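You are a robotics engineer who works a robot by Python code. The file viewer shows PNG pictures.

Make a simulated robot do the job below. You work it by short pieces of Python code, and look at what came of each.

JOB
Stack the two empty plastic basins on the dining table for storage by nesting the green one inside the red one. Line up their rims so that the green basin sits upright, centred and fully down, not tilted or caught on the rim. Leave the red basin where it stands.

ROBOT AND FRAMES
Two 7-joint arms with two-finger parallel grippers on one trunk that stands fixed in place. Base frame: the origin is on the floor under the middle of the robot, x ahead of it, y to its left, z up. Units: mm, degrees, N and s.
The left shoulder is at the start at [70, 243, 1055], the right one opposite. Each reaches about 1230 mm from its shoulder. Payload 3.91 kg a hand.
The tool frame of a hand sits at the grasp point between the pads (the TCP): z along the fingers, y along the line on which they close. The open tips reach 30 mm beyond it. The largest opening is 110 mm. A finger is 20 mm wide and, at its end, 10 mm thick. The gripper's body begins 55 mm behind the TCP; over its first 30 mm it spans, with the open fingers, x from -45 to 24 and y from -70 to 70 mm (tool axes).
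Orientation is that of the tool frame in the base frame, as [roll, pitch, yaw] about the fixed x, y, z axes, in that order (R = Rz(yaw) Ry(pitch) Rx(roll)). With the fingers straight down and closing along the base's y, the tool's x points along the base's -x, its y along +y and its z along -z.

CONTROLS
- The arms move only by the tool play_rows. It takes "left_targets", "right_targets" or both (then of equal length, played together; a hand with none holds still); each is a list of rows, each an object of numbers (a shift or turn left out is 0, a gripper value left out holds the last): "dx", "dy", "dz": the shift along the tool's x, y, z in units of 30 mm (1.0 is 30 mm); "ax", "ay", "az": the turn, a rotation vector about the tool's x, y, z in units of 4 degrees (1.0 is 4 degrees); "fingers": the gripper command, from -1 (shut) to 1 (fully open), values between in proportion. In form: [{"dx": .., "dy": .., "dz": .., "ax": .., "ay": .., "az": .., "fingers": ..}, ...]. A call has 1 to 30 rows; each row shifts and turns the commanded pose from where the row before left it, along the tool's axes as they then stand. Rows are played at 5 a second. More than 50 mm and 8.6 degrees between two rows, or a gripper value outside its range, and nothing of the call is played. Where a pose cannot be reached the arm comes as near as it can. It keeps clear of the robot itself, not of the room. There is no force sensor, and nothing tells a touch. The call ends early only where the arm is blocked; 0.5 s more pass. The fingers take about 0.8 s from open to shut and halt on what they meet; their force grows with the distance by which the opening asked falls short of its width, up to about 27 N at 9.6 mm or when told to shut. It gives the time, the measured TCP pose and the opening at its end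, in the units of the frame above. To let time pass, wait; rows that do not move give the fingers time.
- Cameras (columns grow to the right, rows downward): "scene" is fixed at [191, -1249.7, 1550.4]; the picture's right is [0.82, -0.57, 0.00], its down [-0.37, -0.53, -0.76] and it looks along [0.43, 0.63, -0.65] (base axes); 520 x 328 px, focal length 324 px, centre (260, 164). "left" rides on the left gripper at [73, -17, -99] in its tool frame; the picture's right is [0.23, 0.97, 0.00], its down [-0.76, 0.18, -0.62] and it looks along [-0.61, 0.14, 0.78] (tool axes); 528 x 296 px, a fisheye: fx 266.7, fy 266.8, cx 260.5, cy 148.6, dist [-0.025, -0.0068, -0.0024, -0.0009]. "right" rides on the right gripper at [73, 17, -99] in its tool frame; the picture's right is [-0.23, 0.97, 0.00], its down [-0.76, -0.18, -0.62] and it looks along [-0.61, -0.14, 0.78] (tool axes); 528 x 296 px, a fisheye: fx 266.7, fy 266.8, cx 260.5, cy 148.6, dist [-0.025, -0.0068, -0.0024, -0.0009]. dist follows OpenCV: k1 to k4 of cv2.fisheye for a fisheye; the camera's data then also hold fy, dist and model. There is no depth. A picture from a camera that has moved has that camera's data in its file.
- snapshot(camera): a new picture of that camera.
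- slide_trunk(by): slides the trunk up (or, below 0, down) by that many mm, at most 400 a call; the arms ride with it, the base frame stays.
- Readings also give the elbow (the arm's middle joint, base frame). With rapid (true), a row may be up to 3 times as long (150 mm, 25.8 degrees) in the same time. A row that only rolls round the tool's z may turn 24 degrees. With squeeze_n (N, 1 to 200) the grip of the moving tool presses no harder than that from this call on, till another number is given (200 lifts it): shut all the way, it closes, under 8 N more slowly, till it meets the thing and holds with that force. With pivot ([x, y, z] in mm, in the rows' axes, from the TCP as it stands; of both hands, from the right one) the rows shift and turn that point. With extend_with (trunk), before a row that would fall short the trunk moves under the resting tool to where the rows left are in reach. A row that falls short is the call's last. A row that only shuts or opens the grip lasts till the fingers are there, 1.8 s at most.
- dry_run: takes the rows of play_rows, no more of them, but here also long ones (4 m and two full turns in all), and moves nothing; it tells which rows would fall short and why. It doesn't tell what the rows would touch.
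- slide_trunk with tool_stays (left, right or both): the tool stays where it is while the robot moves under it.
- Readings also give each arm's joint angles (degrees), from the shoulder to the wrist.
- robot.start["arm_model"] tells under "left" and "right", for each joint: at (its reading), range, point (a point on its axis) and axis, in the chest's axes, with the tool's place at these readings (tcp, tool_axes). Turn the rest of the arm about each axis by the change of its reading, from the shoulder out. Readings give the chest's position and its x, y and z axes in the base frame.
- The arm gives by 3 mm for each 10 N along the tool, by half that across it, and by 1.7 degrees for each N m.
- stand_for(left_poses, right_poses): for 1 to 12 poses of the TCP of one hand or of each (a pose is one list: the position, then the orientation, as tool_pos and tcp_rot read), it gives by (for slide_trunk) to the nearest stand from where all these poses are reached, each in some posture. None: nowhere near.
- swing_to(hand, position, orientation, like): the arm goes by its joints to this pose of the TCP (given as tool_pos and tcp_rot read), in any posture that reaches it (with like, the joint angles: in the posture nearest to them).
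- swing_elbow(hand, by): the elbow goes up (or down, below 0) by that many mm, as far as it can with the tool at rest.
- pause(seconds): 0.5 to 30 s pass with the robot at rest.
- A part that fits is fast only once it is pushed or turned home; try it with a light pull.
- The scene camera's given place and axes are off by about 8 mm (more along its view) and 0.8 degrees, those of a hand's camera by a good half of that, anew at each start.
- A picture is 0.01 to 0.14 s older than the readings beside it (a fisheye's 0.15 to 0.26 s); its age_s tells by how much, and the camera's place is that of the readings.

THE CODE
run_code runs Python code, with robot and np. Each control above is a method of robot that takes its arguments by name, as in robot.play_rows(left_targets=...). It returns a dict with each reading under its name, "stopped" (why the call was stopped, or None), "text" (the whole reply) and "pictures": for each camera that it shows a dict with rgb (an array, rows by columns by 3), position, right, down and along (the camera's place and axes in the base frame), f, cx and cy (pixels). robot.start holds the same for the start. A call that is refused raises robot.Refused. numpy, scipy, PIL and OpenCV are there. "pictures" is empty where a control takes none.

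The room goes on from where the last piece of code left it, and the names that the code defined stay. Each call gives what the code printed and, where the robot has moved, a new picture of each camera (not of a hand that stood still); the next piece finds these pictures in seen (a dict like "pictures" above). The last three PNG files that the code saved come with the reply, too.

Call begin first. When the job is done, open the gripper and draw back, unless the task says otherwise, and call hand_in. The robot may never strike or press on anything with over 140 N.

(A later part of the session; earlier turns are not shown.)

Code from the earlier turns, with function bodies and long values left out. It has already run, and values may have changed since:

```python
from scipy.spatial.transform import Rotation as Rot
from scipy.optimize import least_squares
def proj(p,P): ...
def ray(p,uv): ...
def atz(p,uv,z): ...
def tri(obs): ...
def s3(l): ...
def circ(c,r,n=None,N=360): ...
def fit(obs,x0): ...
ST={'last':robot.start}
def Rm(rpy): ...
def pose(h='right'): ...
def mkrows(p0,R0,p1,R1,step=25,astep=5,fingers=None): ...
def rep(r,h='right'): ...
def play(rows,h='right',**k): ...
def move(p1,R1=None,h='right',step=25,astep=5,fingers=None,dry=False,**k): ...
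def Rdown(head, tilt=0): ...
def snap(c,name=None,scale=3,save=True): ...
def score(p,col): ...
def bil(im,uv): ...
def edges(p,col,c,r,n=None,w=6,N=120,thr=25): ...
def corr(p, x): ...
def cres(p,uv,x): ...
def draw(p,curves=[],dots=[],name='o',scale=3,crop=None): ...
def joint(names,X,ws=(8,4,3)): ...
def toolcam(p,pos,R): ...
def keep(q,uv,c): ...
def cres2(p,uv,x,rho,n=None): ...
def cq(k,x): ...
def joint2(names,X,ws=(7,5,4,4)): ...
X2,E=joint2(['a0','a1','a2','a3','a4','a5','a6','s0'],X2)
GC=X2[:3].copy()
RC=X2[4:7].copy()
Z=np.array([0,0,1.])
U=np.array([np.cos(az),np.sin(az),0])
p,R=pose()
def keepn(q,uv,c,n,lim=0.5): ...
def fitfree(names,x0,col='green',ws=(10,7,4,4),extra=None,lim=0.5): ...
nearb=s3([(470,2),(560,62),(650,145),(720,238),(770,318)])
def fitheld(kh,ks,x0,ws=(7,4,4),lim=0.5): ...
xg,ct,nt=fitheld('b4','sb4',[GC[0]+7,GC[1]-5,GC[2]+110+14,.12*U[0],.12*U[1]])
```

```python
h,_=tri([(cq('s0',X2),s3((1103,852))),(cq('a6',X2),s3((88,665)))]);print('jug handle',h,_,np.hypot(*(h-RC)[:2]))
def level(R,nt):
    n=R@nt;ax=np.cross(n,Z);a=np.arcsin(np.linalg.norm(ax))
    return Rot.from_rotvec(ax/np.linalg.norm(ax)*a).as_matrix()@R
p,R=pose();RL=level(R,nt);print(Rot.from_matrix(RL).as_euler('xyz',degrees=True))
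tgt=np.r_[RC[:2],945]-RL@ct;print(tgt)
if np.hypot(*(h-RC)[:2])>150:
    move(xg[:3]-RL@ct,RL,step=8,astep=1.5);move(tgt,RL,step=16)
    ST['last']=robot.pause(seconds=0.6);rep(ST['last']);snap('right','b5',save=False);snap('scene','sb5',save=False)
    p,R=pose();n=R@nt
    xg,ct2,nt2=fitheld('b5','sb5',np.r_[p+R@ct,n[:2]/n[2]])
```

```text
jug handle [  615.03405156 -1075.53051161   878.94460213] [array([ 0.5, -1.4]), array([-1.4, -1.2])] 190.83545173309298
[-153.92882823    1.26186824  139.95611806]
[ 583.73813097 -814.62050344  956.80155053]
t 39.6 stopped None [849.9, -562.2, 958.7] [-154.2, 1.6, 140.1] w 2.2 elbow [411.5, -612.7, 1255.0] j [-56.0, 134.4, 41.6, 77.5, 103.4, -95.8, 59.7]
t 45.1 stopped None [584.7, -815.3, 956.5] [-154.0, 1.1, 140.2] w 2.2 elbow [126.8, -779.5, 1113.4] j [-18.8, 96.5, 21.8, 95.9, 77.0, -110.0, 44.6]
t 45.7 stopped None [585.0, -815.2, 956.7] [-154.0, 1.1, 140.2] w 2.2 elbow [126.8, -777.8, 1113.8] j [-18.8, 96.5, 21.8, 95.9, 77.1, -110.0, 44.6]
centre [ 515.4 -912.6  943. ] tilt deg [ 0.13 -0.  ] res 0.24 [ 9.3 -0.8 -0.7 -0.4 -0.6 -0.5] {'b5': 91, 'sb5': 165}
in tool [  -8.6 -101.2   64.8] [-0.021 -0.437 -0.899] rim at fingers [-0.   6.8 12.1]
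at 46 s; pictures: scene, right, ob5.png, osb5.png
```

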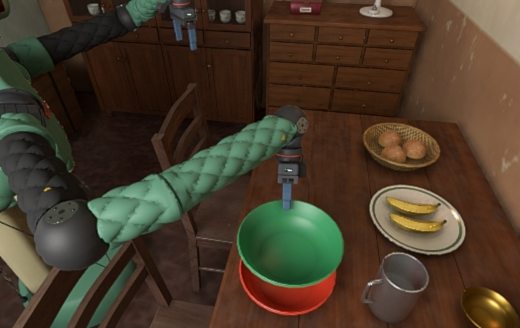

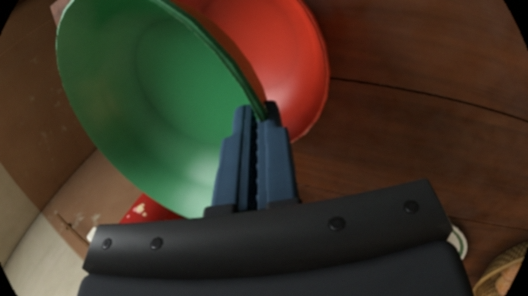

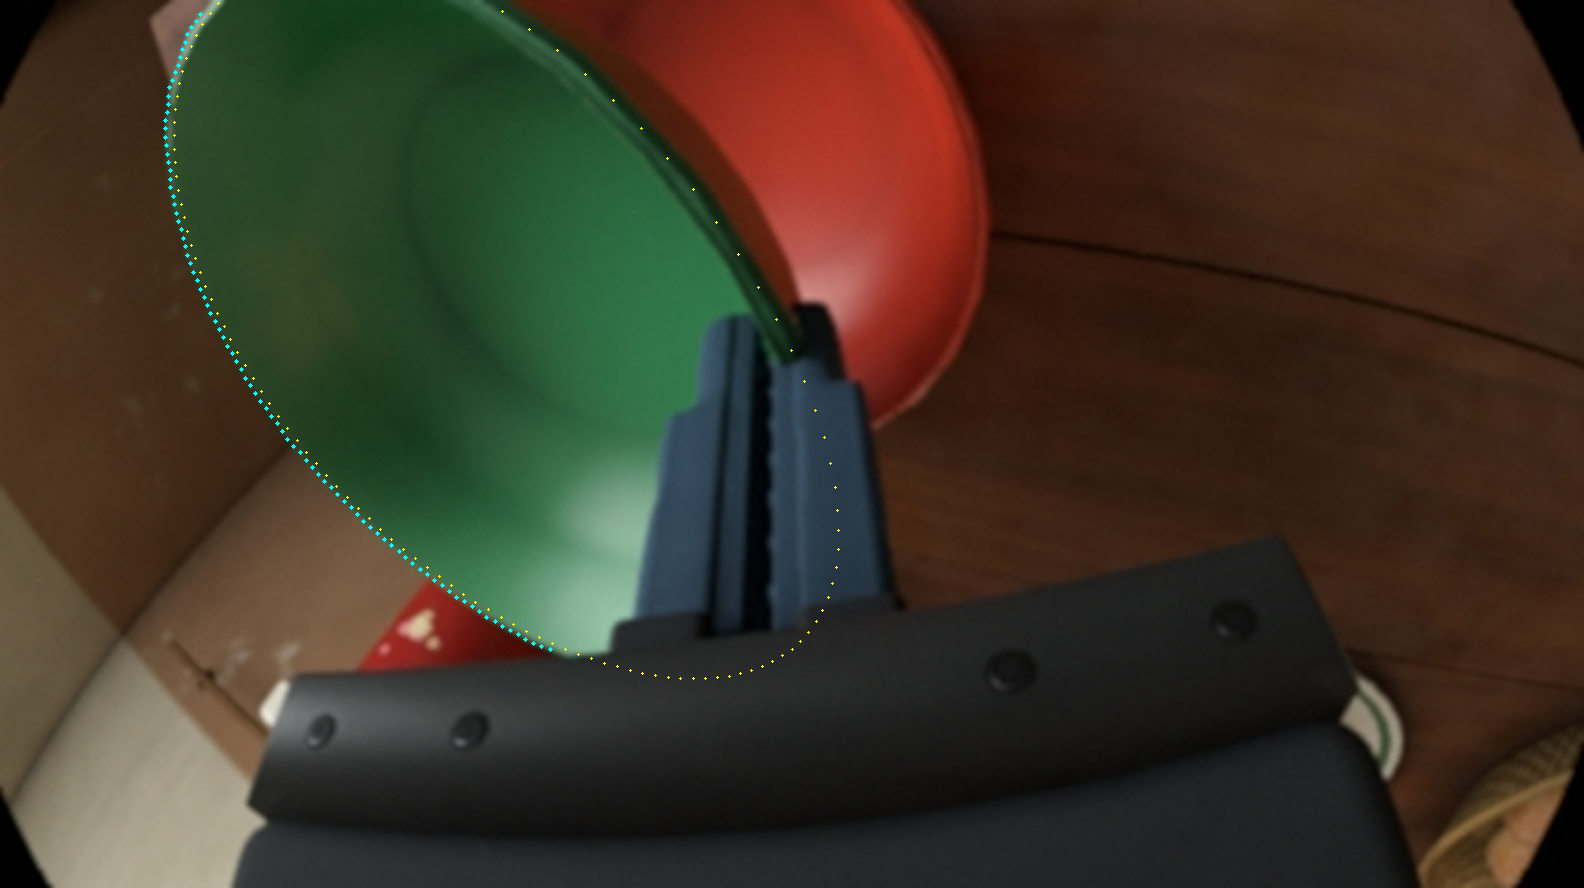

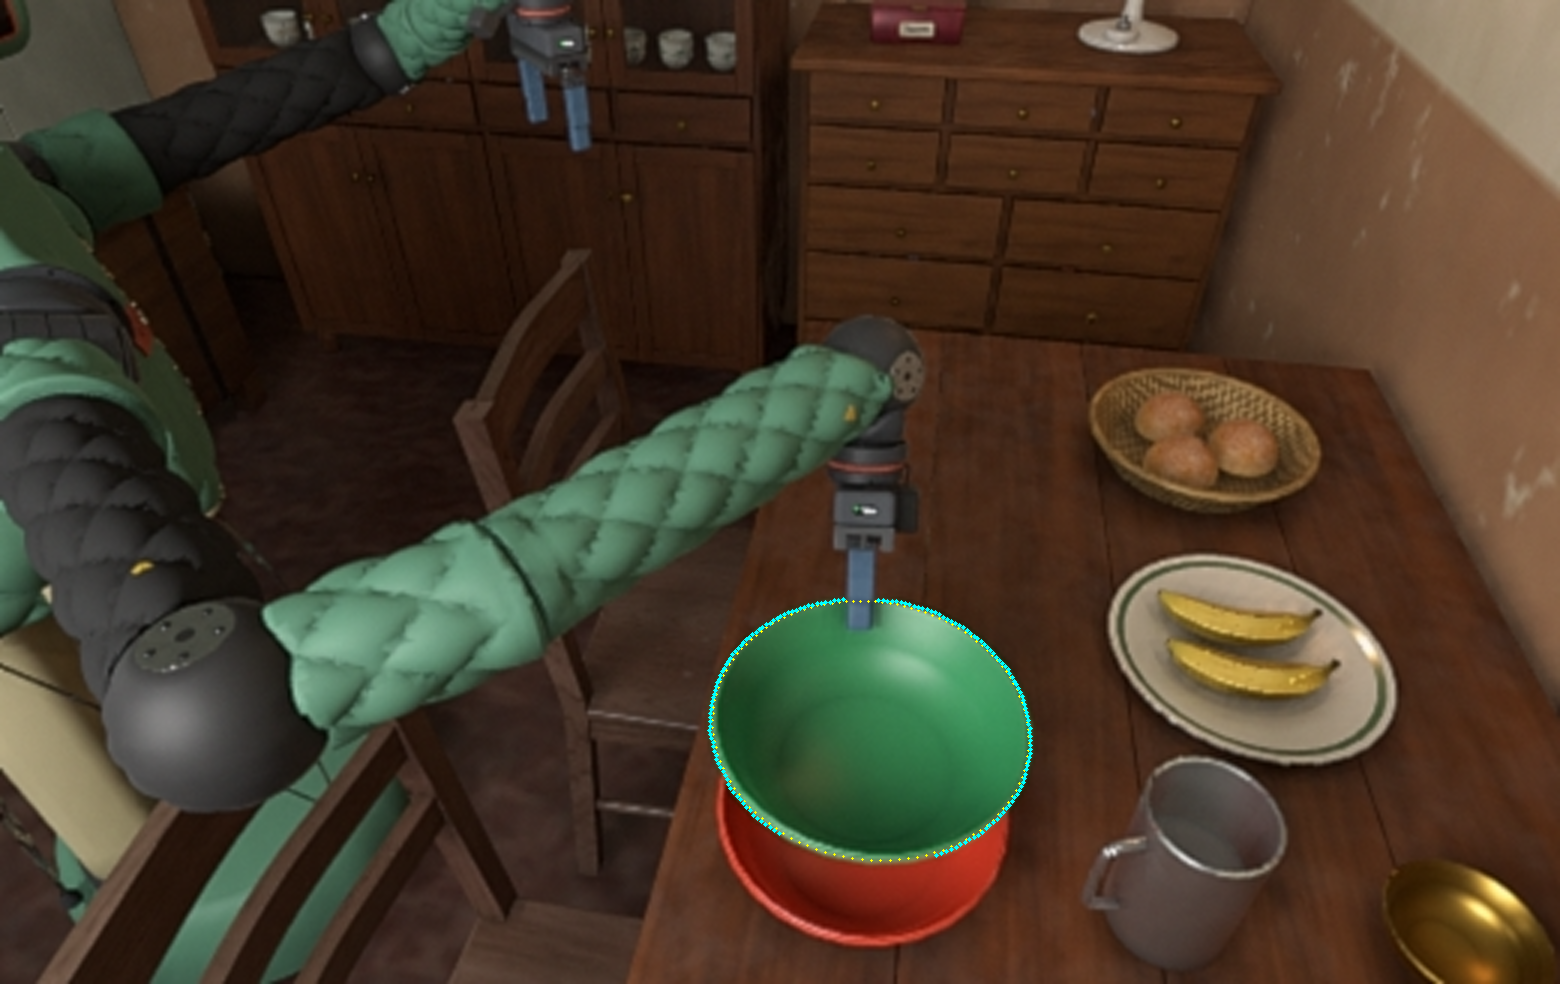

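```python
ST['last']=robot.swing_elbow(hand='right',by=130);rep(ST['last'])
ct=(ct+ct2)/2;nt=(nt+nt2)/2;nt/=np.linalg.norm(nt);RL=level(RL,nt)
def at(z,off=(0,0,0)): return np.r_[RC[:2],z]+off-RL@ct
move(at(905),RL,step=10);move(at(872),RL,step=6)
ST['last']=robot.pause(seconds=0.6);rep(ST['last']);snap('right','b6',save=False);snap('scene','sb6',save=False)
p,R=pose();n=R@nt
xg,ct2,nt2=fitheld('b6','sb6',np.r_[p+R@ct,n[:2]/n[2]])
for k in('b6','sb6'): draw(cq(k,X2),[circ(RC,120.5,N=120)],name='o'+k)
print('outer tip corner',p+R@np.array([0,12,30.]),np.hypot(*(p+R@np.array([0,12,30.])-RC)[:2]))
```

```text
t 47.4 stopped None [584.6, -815.8, 956.1] [-154.0, 1.0, 140.2] w 2.2 elbow [139.2, -741.8, 1257.4] j [-9.0, 113.5, -4.9, 95.8, 92.9, -91.5, 46.2]
t 49.1 stopped None [583.2, -815.3, 919.0] [-154.0, 1.0, 140.2] w 2.2 elbow [145.5, -742.5, 1245.3] j [-11.5, 111.9, -4.7, 96.3, 91.2, -89.5, 47.7]
t 50.7 stopped None [584.2, -814.5, 884.3] [-153.9, 1.4, 139.7] w 2.2 elbow [154.3, -744.4, 1230.9] j [-14.4, 111.2, -4.5, 96.5, 90.1, -87.2, 49.6]
t 51.3 stopped None [584.2, -814.4, 884.4] [-153.9, 1.4, 139.7] w 2.2 elbow [154.3, -744.4, 1230.9] j [-14.4, 111.2, -4.5, 96.5, 90.1, -87.2, 49.6]
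centre [ 513.5 -912.6  871.1] tilt deg [-0.46  0.28] res 0.25 [ 7.2 -1.1 -0.9 -0.4 -0.5 -0.2] {'b6': 91, 'sb6': 187}
in tool [  -9.2 -102.3   65.2] [-0.015 -0.441 -0.897] rim at fingers [-0.2  5.4 12.1]
outer tip corner [ 583.2339539  -816.7562214   852.18952072] 118.99712108038732
at 51 s; pictures: scene, right, ob6.png, osb6.png
```

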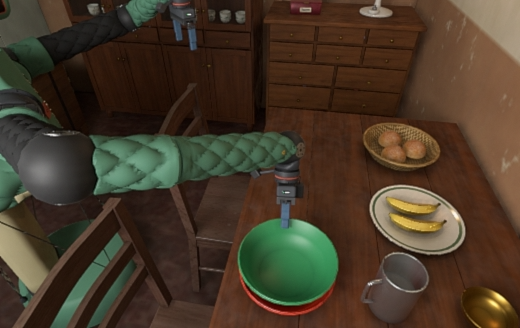

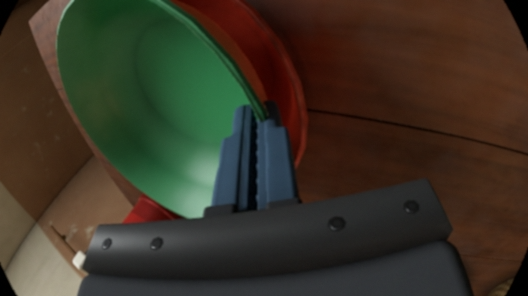

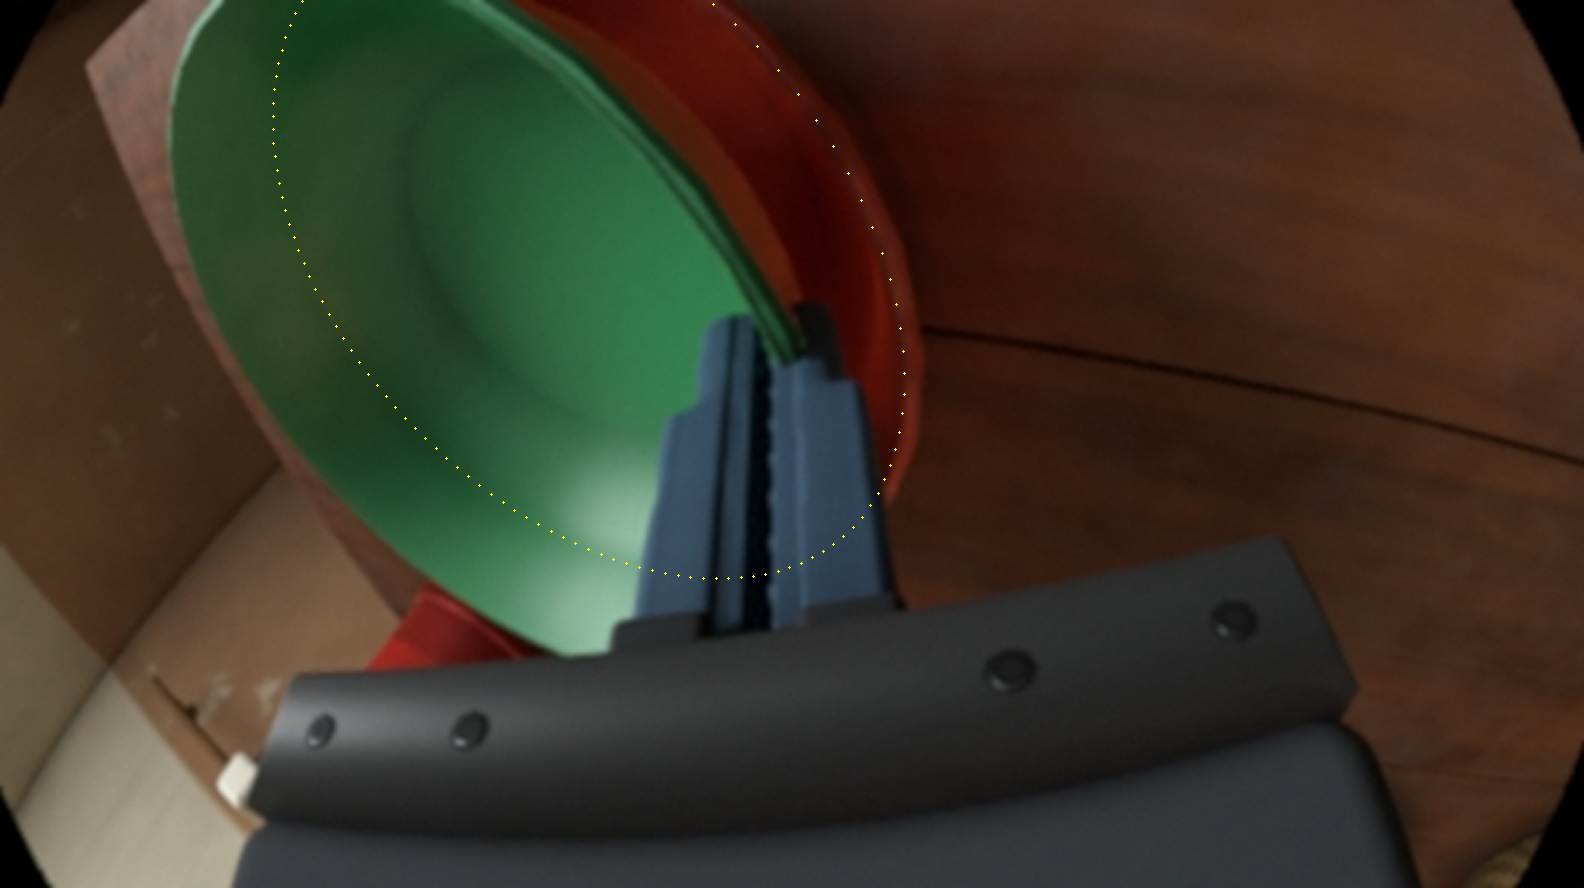

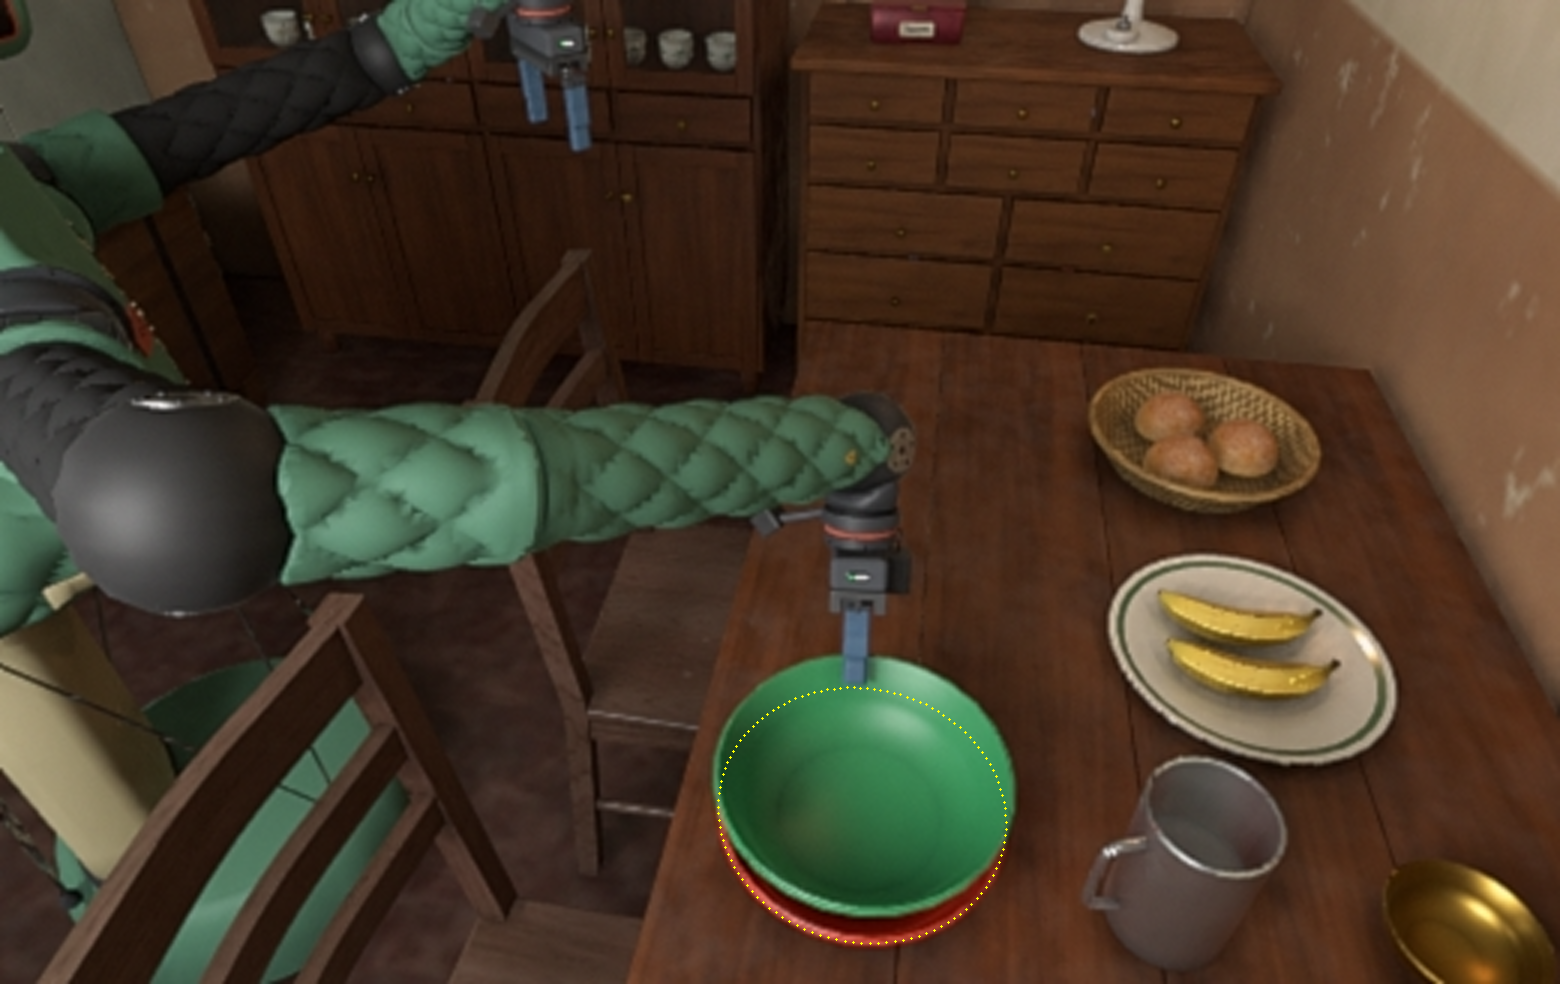

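```python
p,R=pose()
move(p+np.array([0,-1,-19]),R,step=3)
ST['last']=robot.pause(seconds=0.6);rep(ST['last']);snap('right','b7',save=False);snap('scene','sb7',save=False)
p,R=pose();n=R@nt
xg,ct2,nt2=fitheld('b7','sb7',np.r_[p+R@ct,n[:2]/n[2]])
for k in('b7','sb7'): draw(cq(k,X2),[circ(RC,120.5,N=120)],name='o'+k)
print('outer tip corner',p+R@np.array([0,12,30.]),np.hypot(*(p+R@np.array([0,12,30.])-RC)[:2]))
```

```text
t 53.2 stopped None [584.5, -816.2, 865.6] [-153.9, 1.4, 139.7] w 2.2 elbow [156.2, -749.7, 1224.4] j [-16.3, 110.5, -3.9, 96.4, 89.4, -86.0, 50.2]
t 53.8 stopped None [584.5, -816.3, 865.6] [-153.9, 1.4, 139.7] w 2.2 elbow [156.2, -749.7, 1224.4] j [-16.3, 110.5, -3.9, 96.4, 89.3, -86.0, 50.2]
centre [ 513.  -914.2  854. ] tilt deg [-0.33  0.35] res 0.35 [ 5.8 -1.1 -0.9 -0.5 -0.6 -0.3] {'b7': 91, 'sb7': 193}
in tool [  -8.5 -103.4   63.8] [-0.016 -0.439 -0.898] rim at fingers [ 0.   4.5 10.9]
outer tip corner [ 583.5339539  -818.6562214   833.38952072] 117.63308785131663
at 54 s; pictures: scene, right, ob7.png, osb7.png
```

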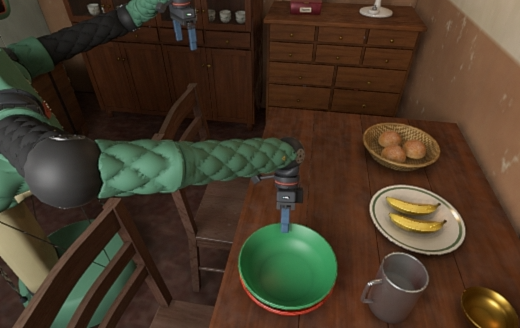

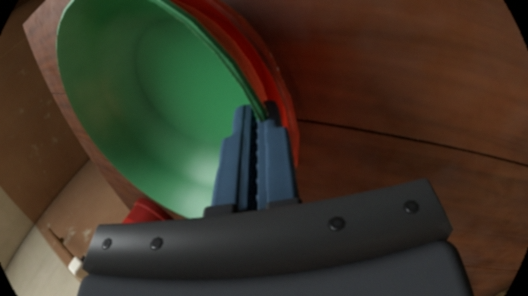

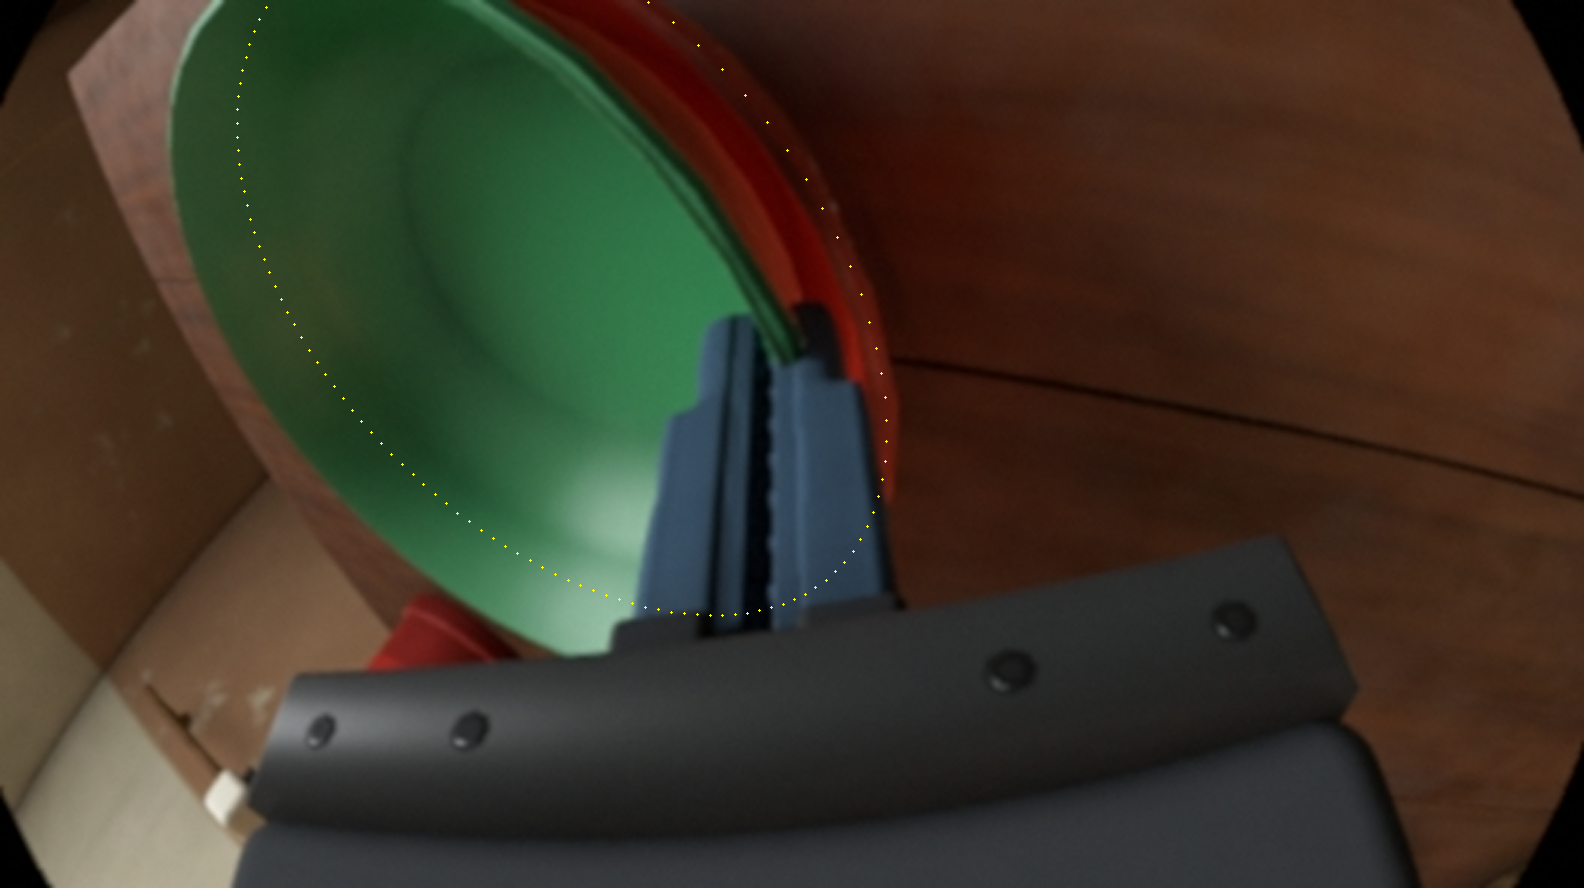

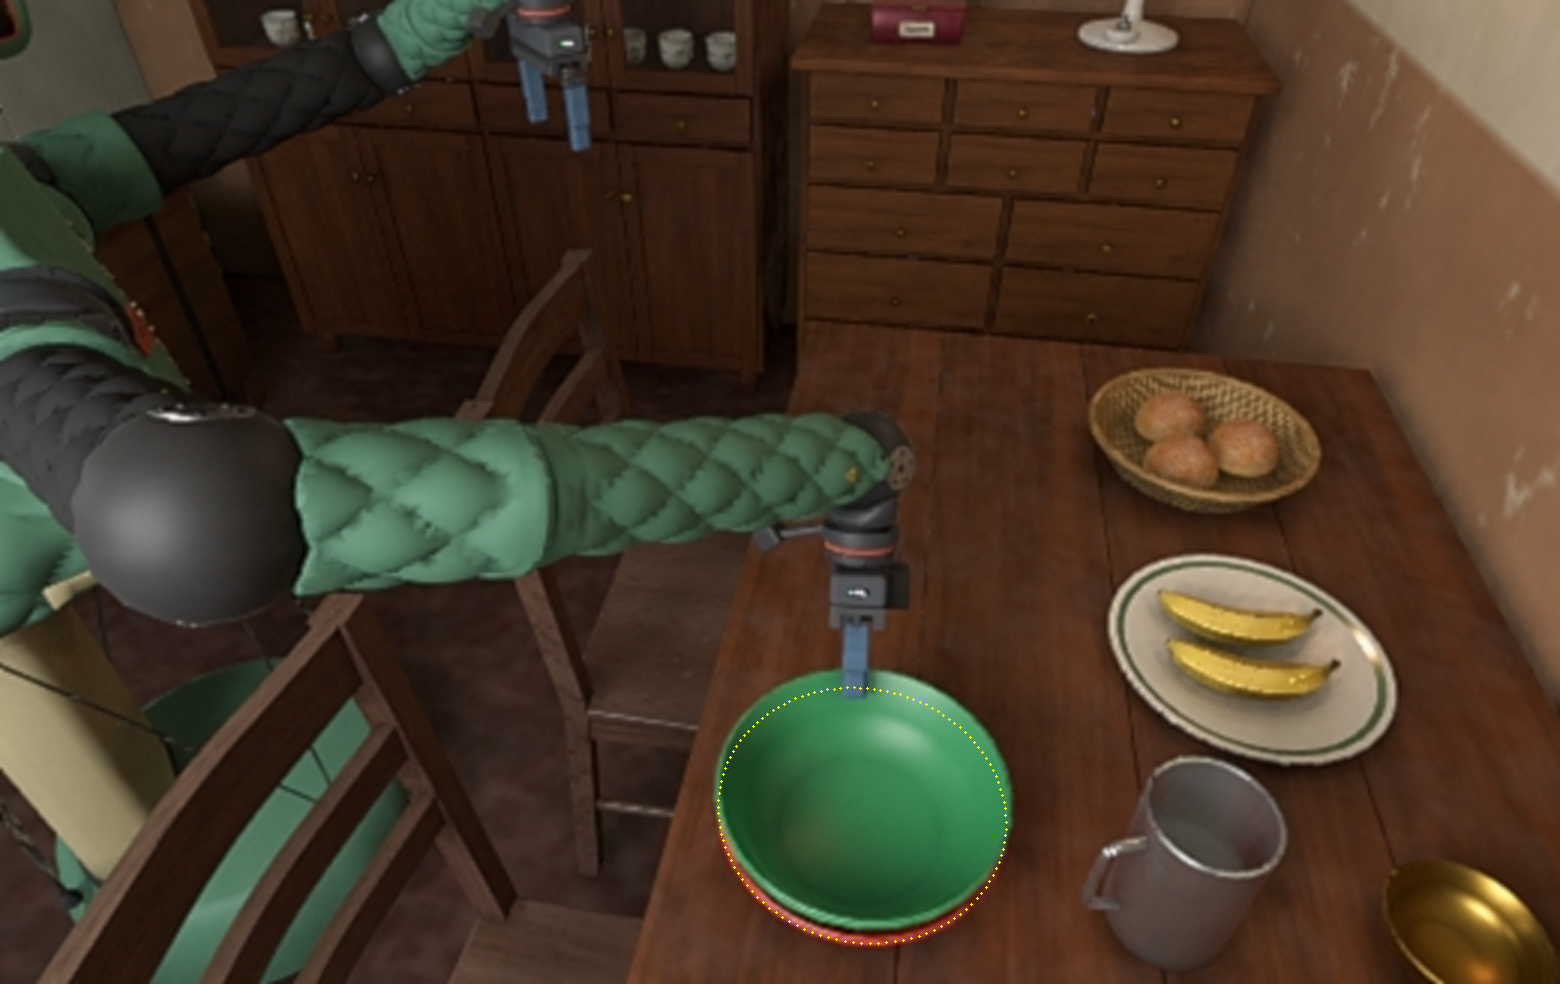

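```python
p,R=pose()
move(p-1.5*U-4.5*Z,R,step=2)
snap('right','b8')
play([dict(fingers=-0.88)]);play([dict(fingers=-0.8)])
ST['last']=robot.pause(seconds=0.8);rep(ST['last']);snap('right','b9',save=False);snap('scene','sb9',save=False)
for k in('b9','sb9'): draw(cq(k,X2),[circ(RC,120.5,N=120)],name='o'+k)
```

```text
t 54.7 stopped None [583.6, -818.5, 861.4] [-153.9, 1.4, 139.7] w 2.2 elbow [156.9, -750.9, 1221.7] j [-16.6, 110.3, -3.9, 96.3, 89.1, -85.8, 50.2]
t 55.7 stopped None [583.8, -818.1, 861.6] [-153.8, 1.3, 139.7] w 6.1 elbow [160.2, -749.8, 1220.7] j [-16.7, 110.4, -3.8, 96.2, 89.2, -85.8, 50.2]
t 56.3 stopped None [583.4, -818.5, 861.7] [-153.9, 1.3, 139.7] w 10.7 elbow [159.9, -750.0, 1221.2] j [-16.6, 110.3, -3.9, 96.2, 89.2, -85.8, 50.1]
t 57.1 stopped None [583.4, -818.3, 861.7] [-153.8, 1.3, 139.7] w 10.7 elbow [161.7, -749.1, 1222.9] j [-16.6, 110.3, -3.9, 96.3, 89.2, -85.8, 50.2]
at 57 s; pictures: scene, right, b8.png, ob9.png, osb9.png
```

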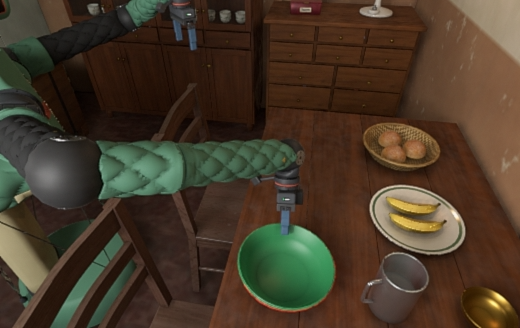

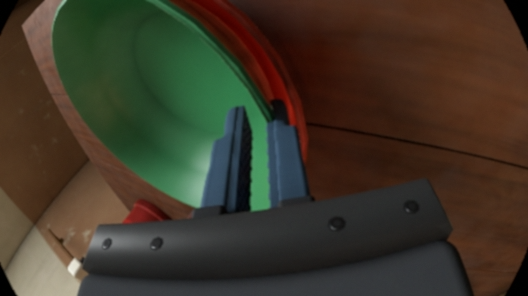

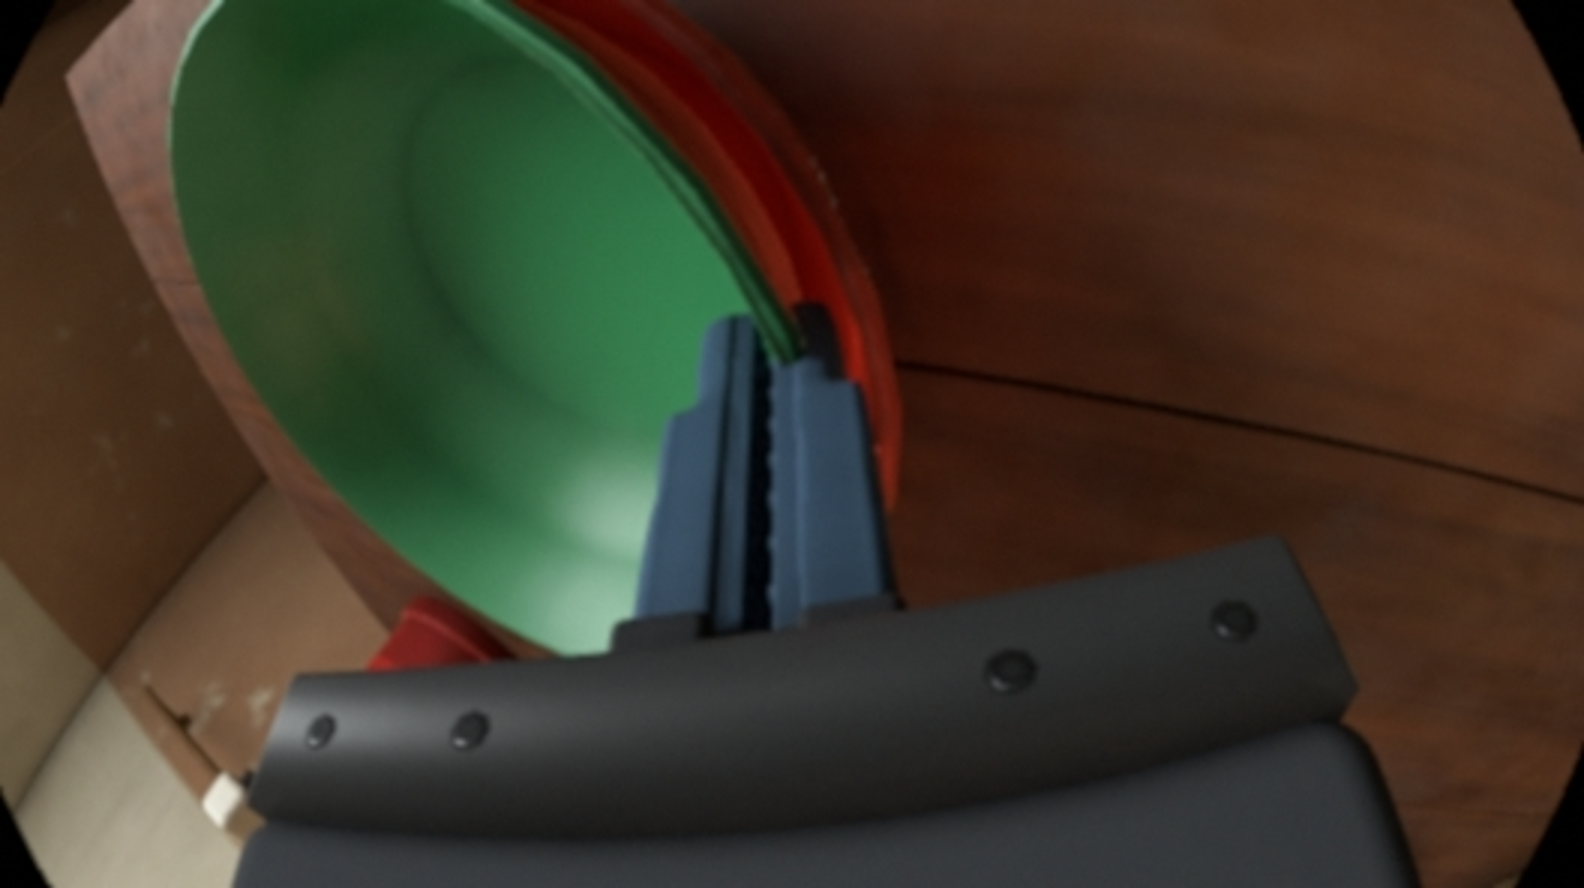

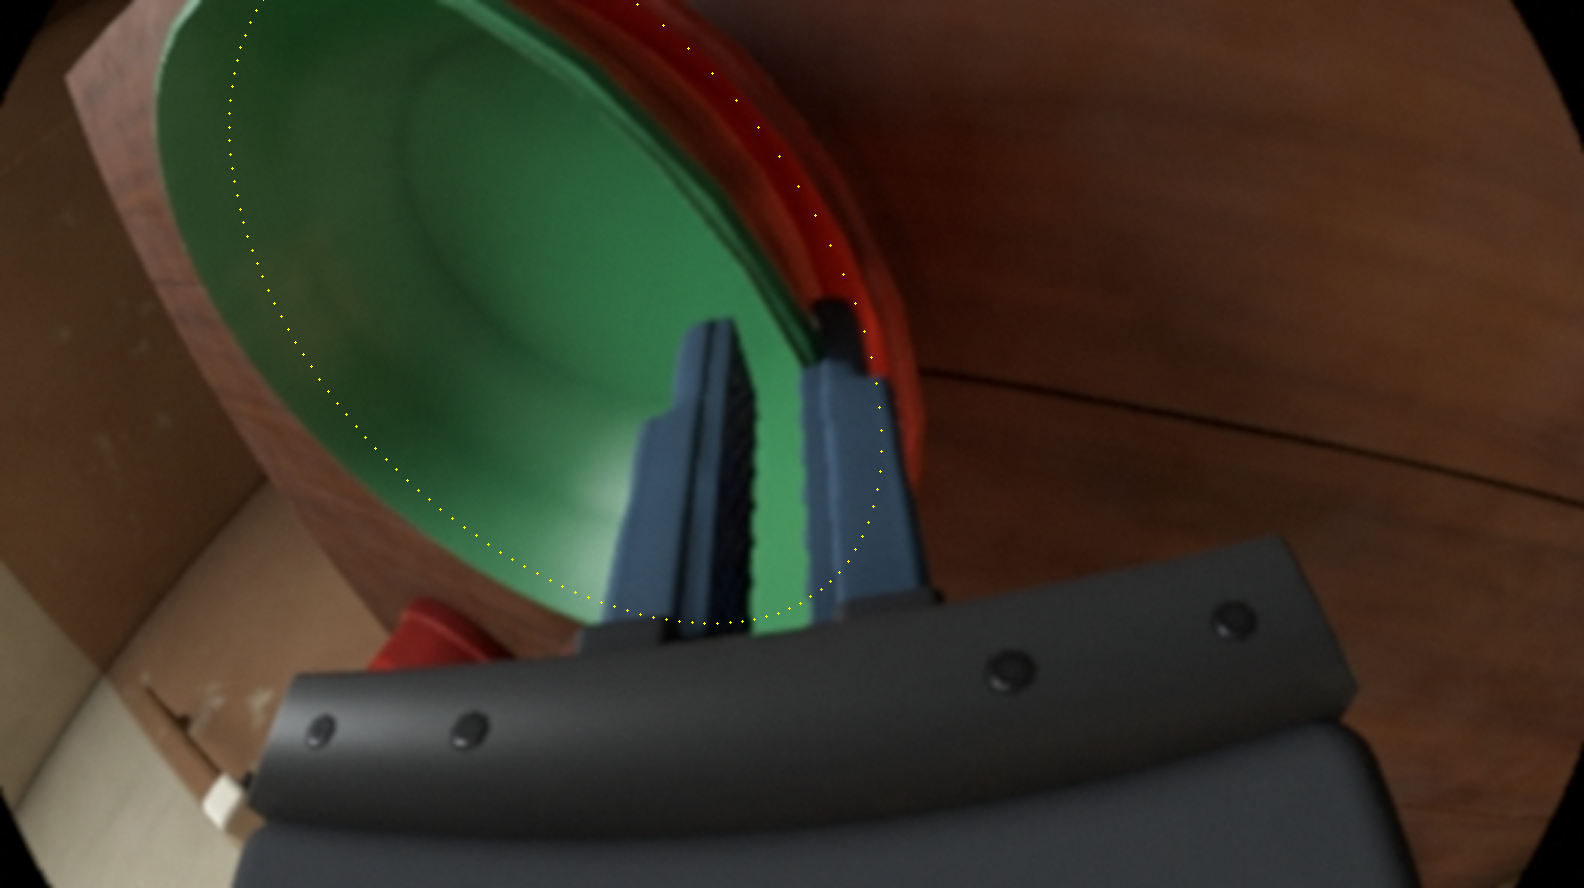

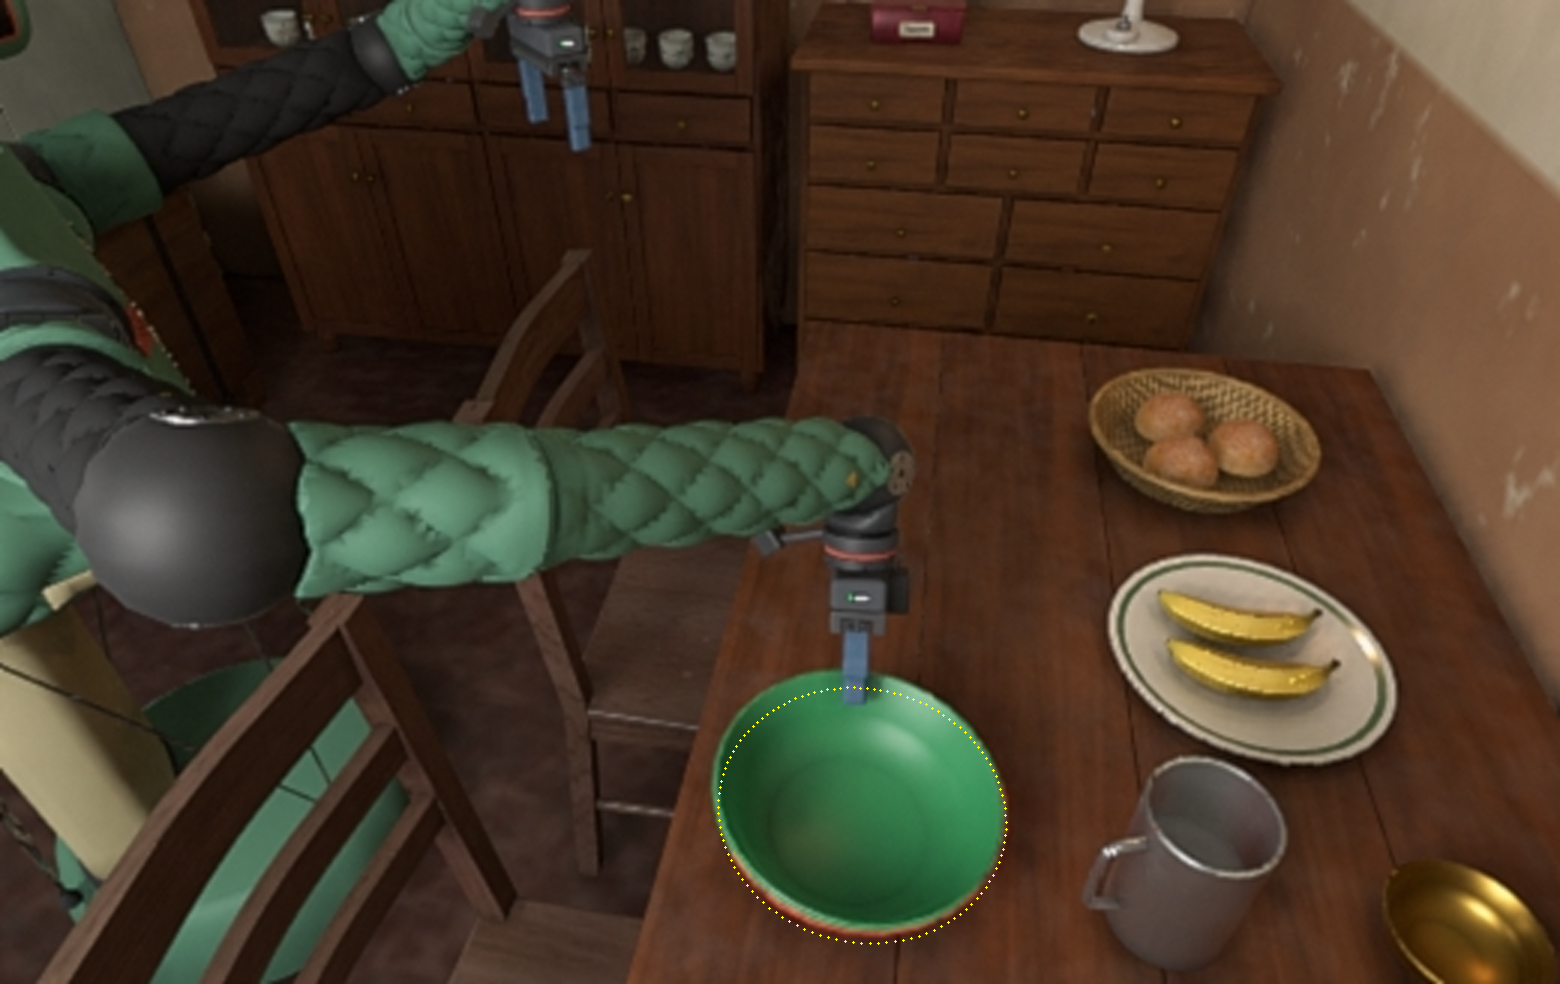

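```python
play([dict(dz=-2/30)]*8+[dict(dz=-3/30)]*6)
ST['last']=robot.pause(seconds=0.8);rep(ST['last']);snap('right','b10',save=False);snap('scene','sb10',save=False)
for k in('b10','sb10'): draw(cq(k,X2),[circ(RC,120.5,N=120)],name='o'+k)
```

```text
t 60.2 stopped None [593.4, -806.5, 892.1] [-153.9, 1.3, 139.7] w 11.3 elbow [162.4, -746.0, 1234.0] j [-16.2, 111.8, -2.1, 96.4, 90.9, -87.8, 50.1]
t 61.0 stopped None [593.3, -806.7, 891.8] [-153.9, 1.3, 139.7] w 11.3 elbow [162.4, -746.0, 1234.0] j [-16.3, 111.8, -2.1, 96.4, 90.9, -87.8, 50.1]
at 61 s; pictures: scene, right, ob10.png, osb10.png
```

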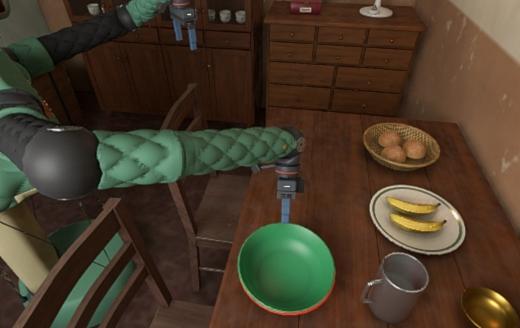

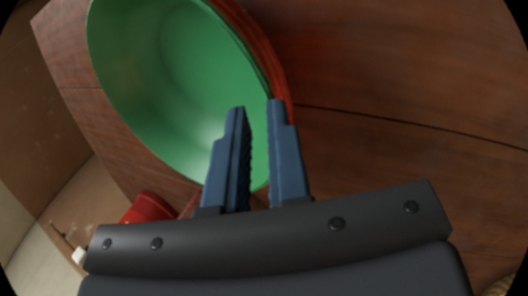

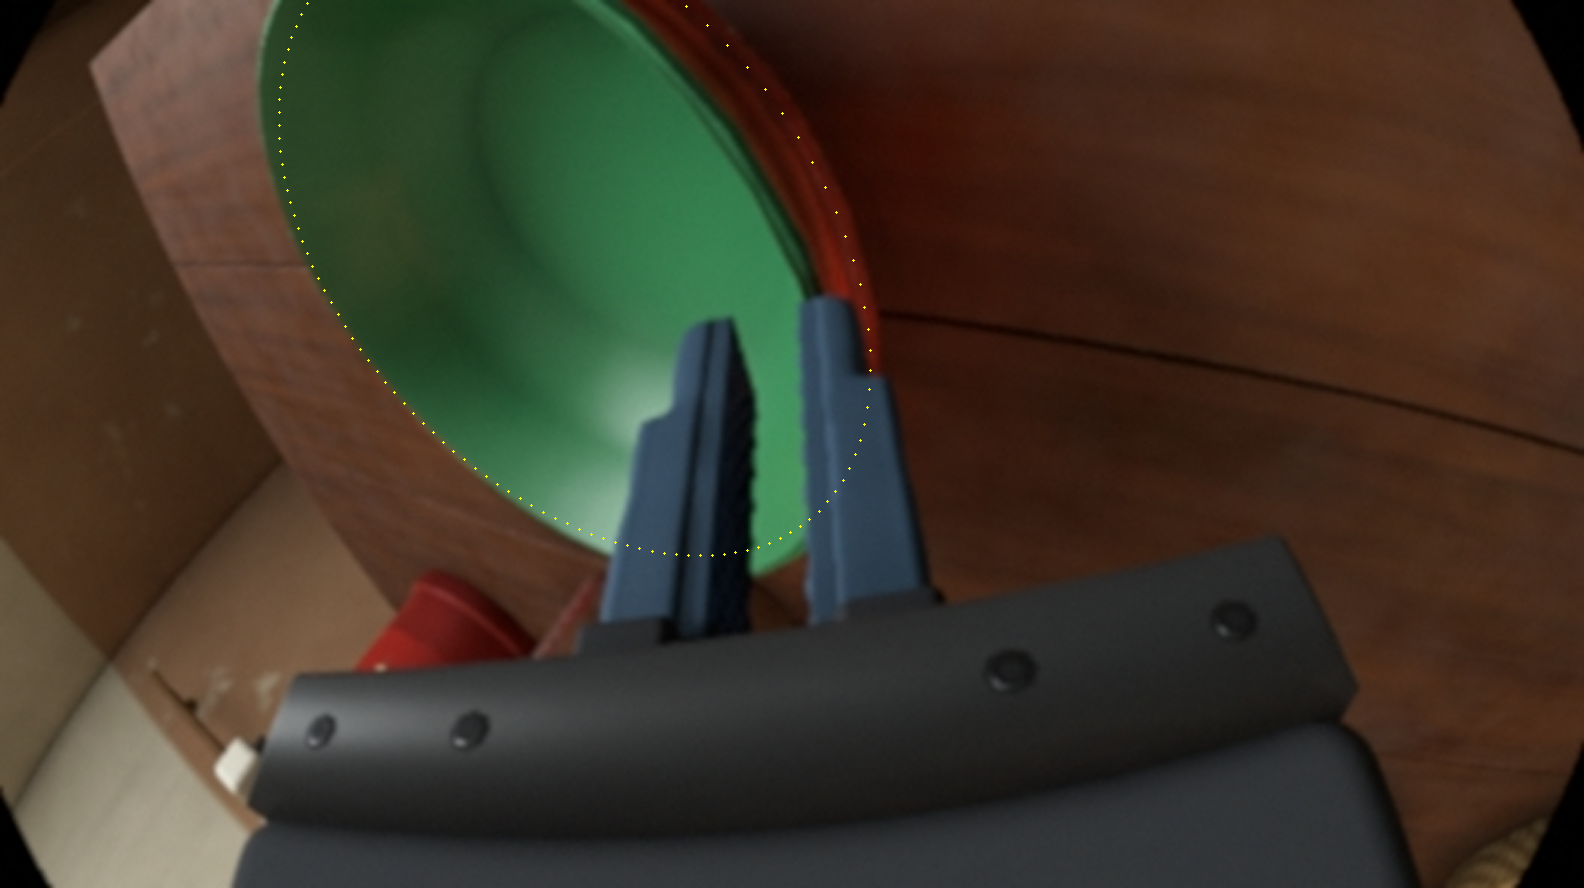

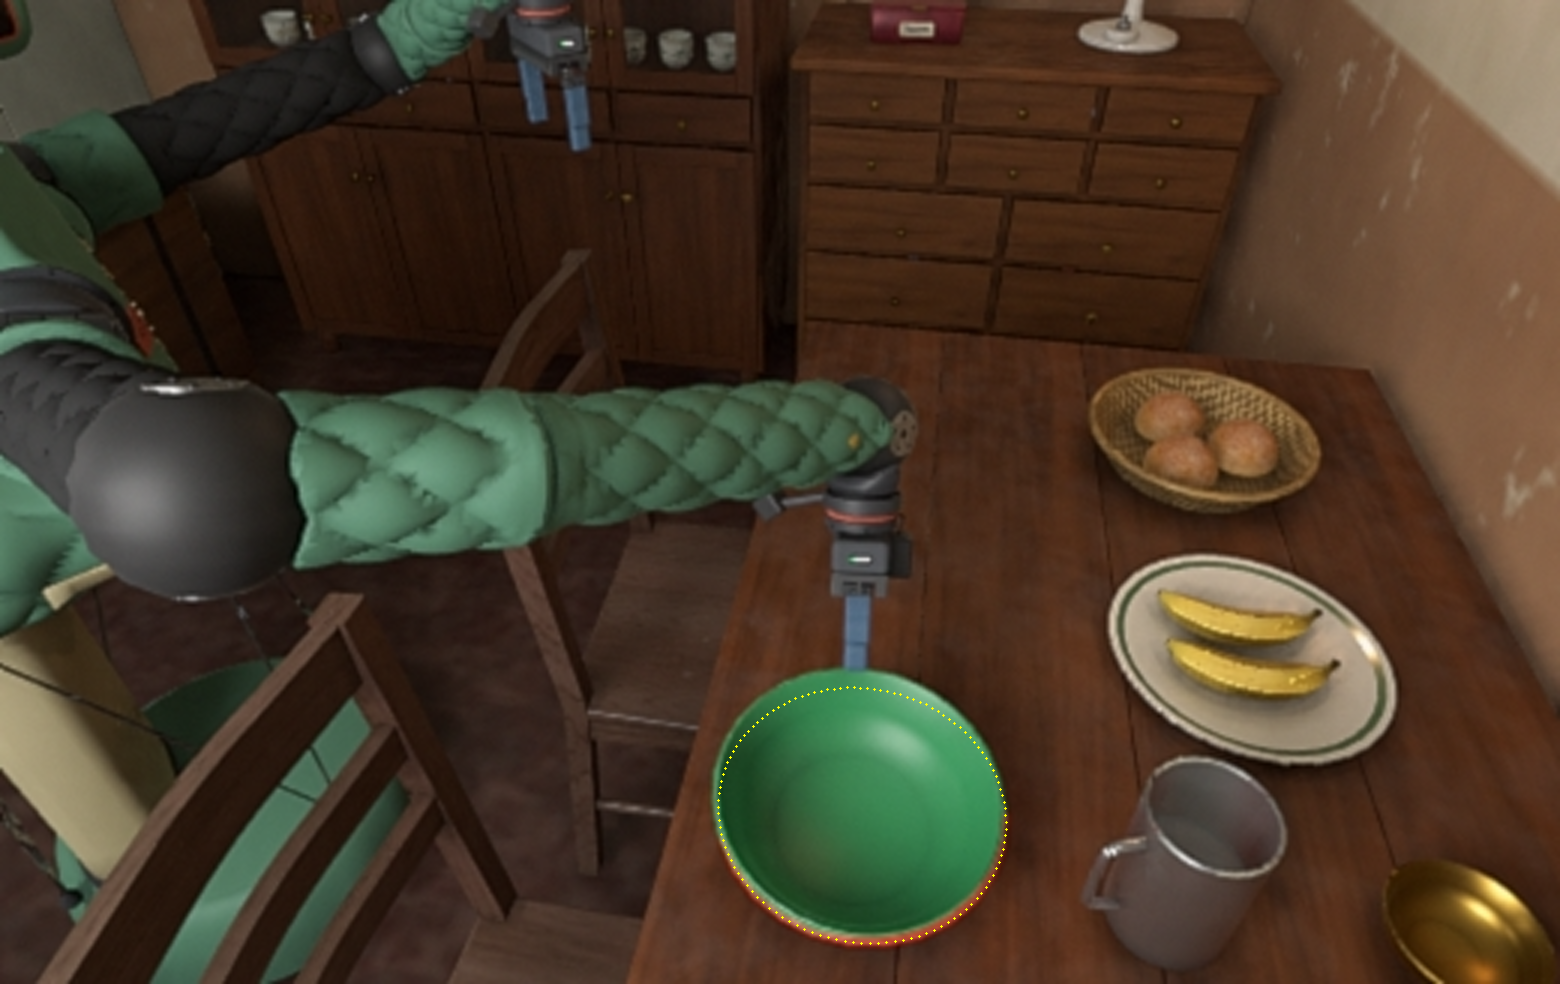

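```python
p,R=pose();move(p+60*Z+20*U,R,step=15)
move([640,-740,960],Rdown(-120,20),fingers=1,step=20)
ST['last']=robot.pause(seconds=0.6);snap('right','c1');snap('scene','sc1',save=False)
xg=fitfree(['c1','sc1'],np.r_[RC[:2],840,-.05,-.05],ws=(6,4,3),lim=.8)
```

```text
t 62.4 stopped None [605.3, -789.7, 949.2] [-153.9, 1.3, 139.7] w 11.3 elbow [164.7, -732.8, 1264.8] j [-15.1, 114.7, 0.3, 96.0, 94.2, -91.0, 49.3]
t 66.3 stopped None [639.2, -740.4, 962.4] [179.5, 20.1, 59.7] w 109.9 elbow [184.1, -718.5, 1289.5] j [-17.3, 118.3, 3.0, 97.8, 99.7, -84.3, 132.4]
centre [ 513.4 -908.3  839.2] tilt deg [-1.44 -5.21] res 0.48 {'c1': 135, 'sc1': 200}
at 67 s; pictures: scene, right, c1.png, oc1.png, osc1.png
```

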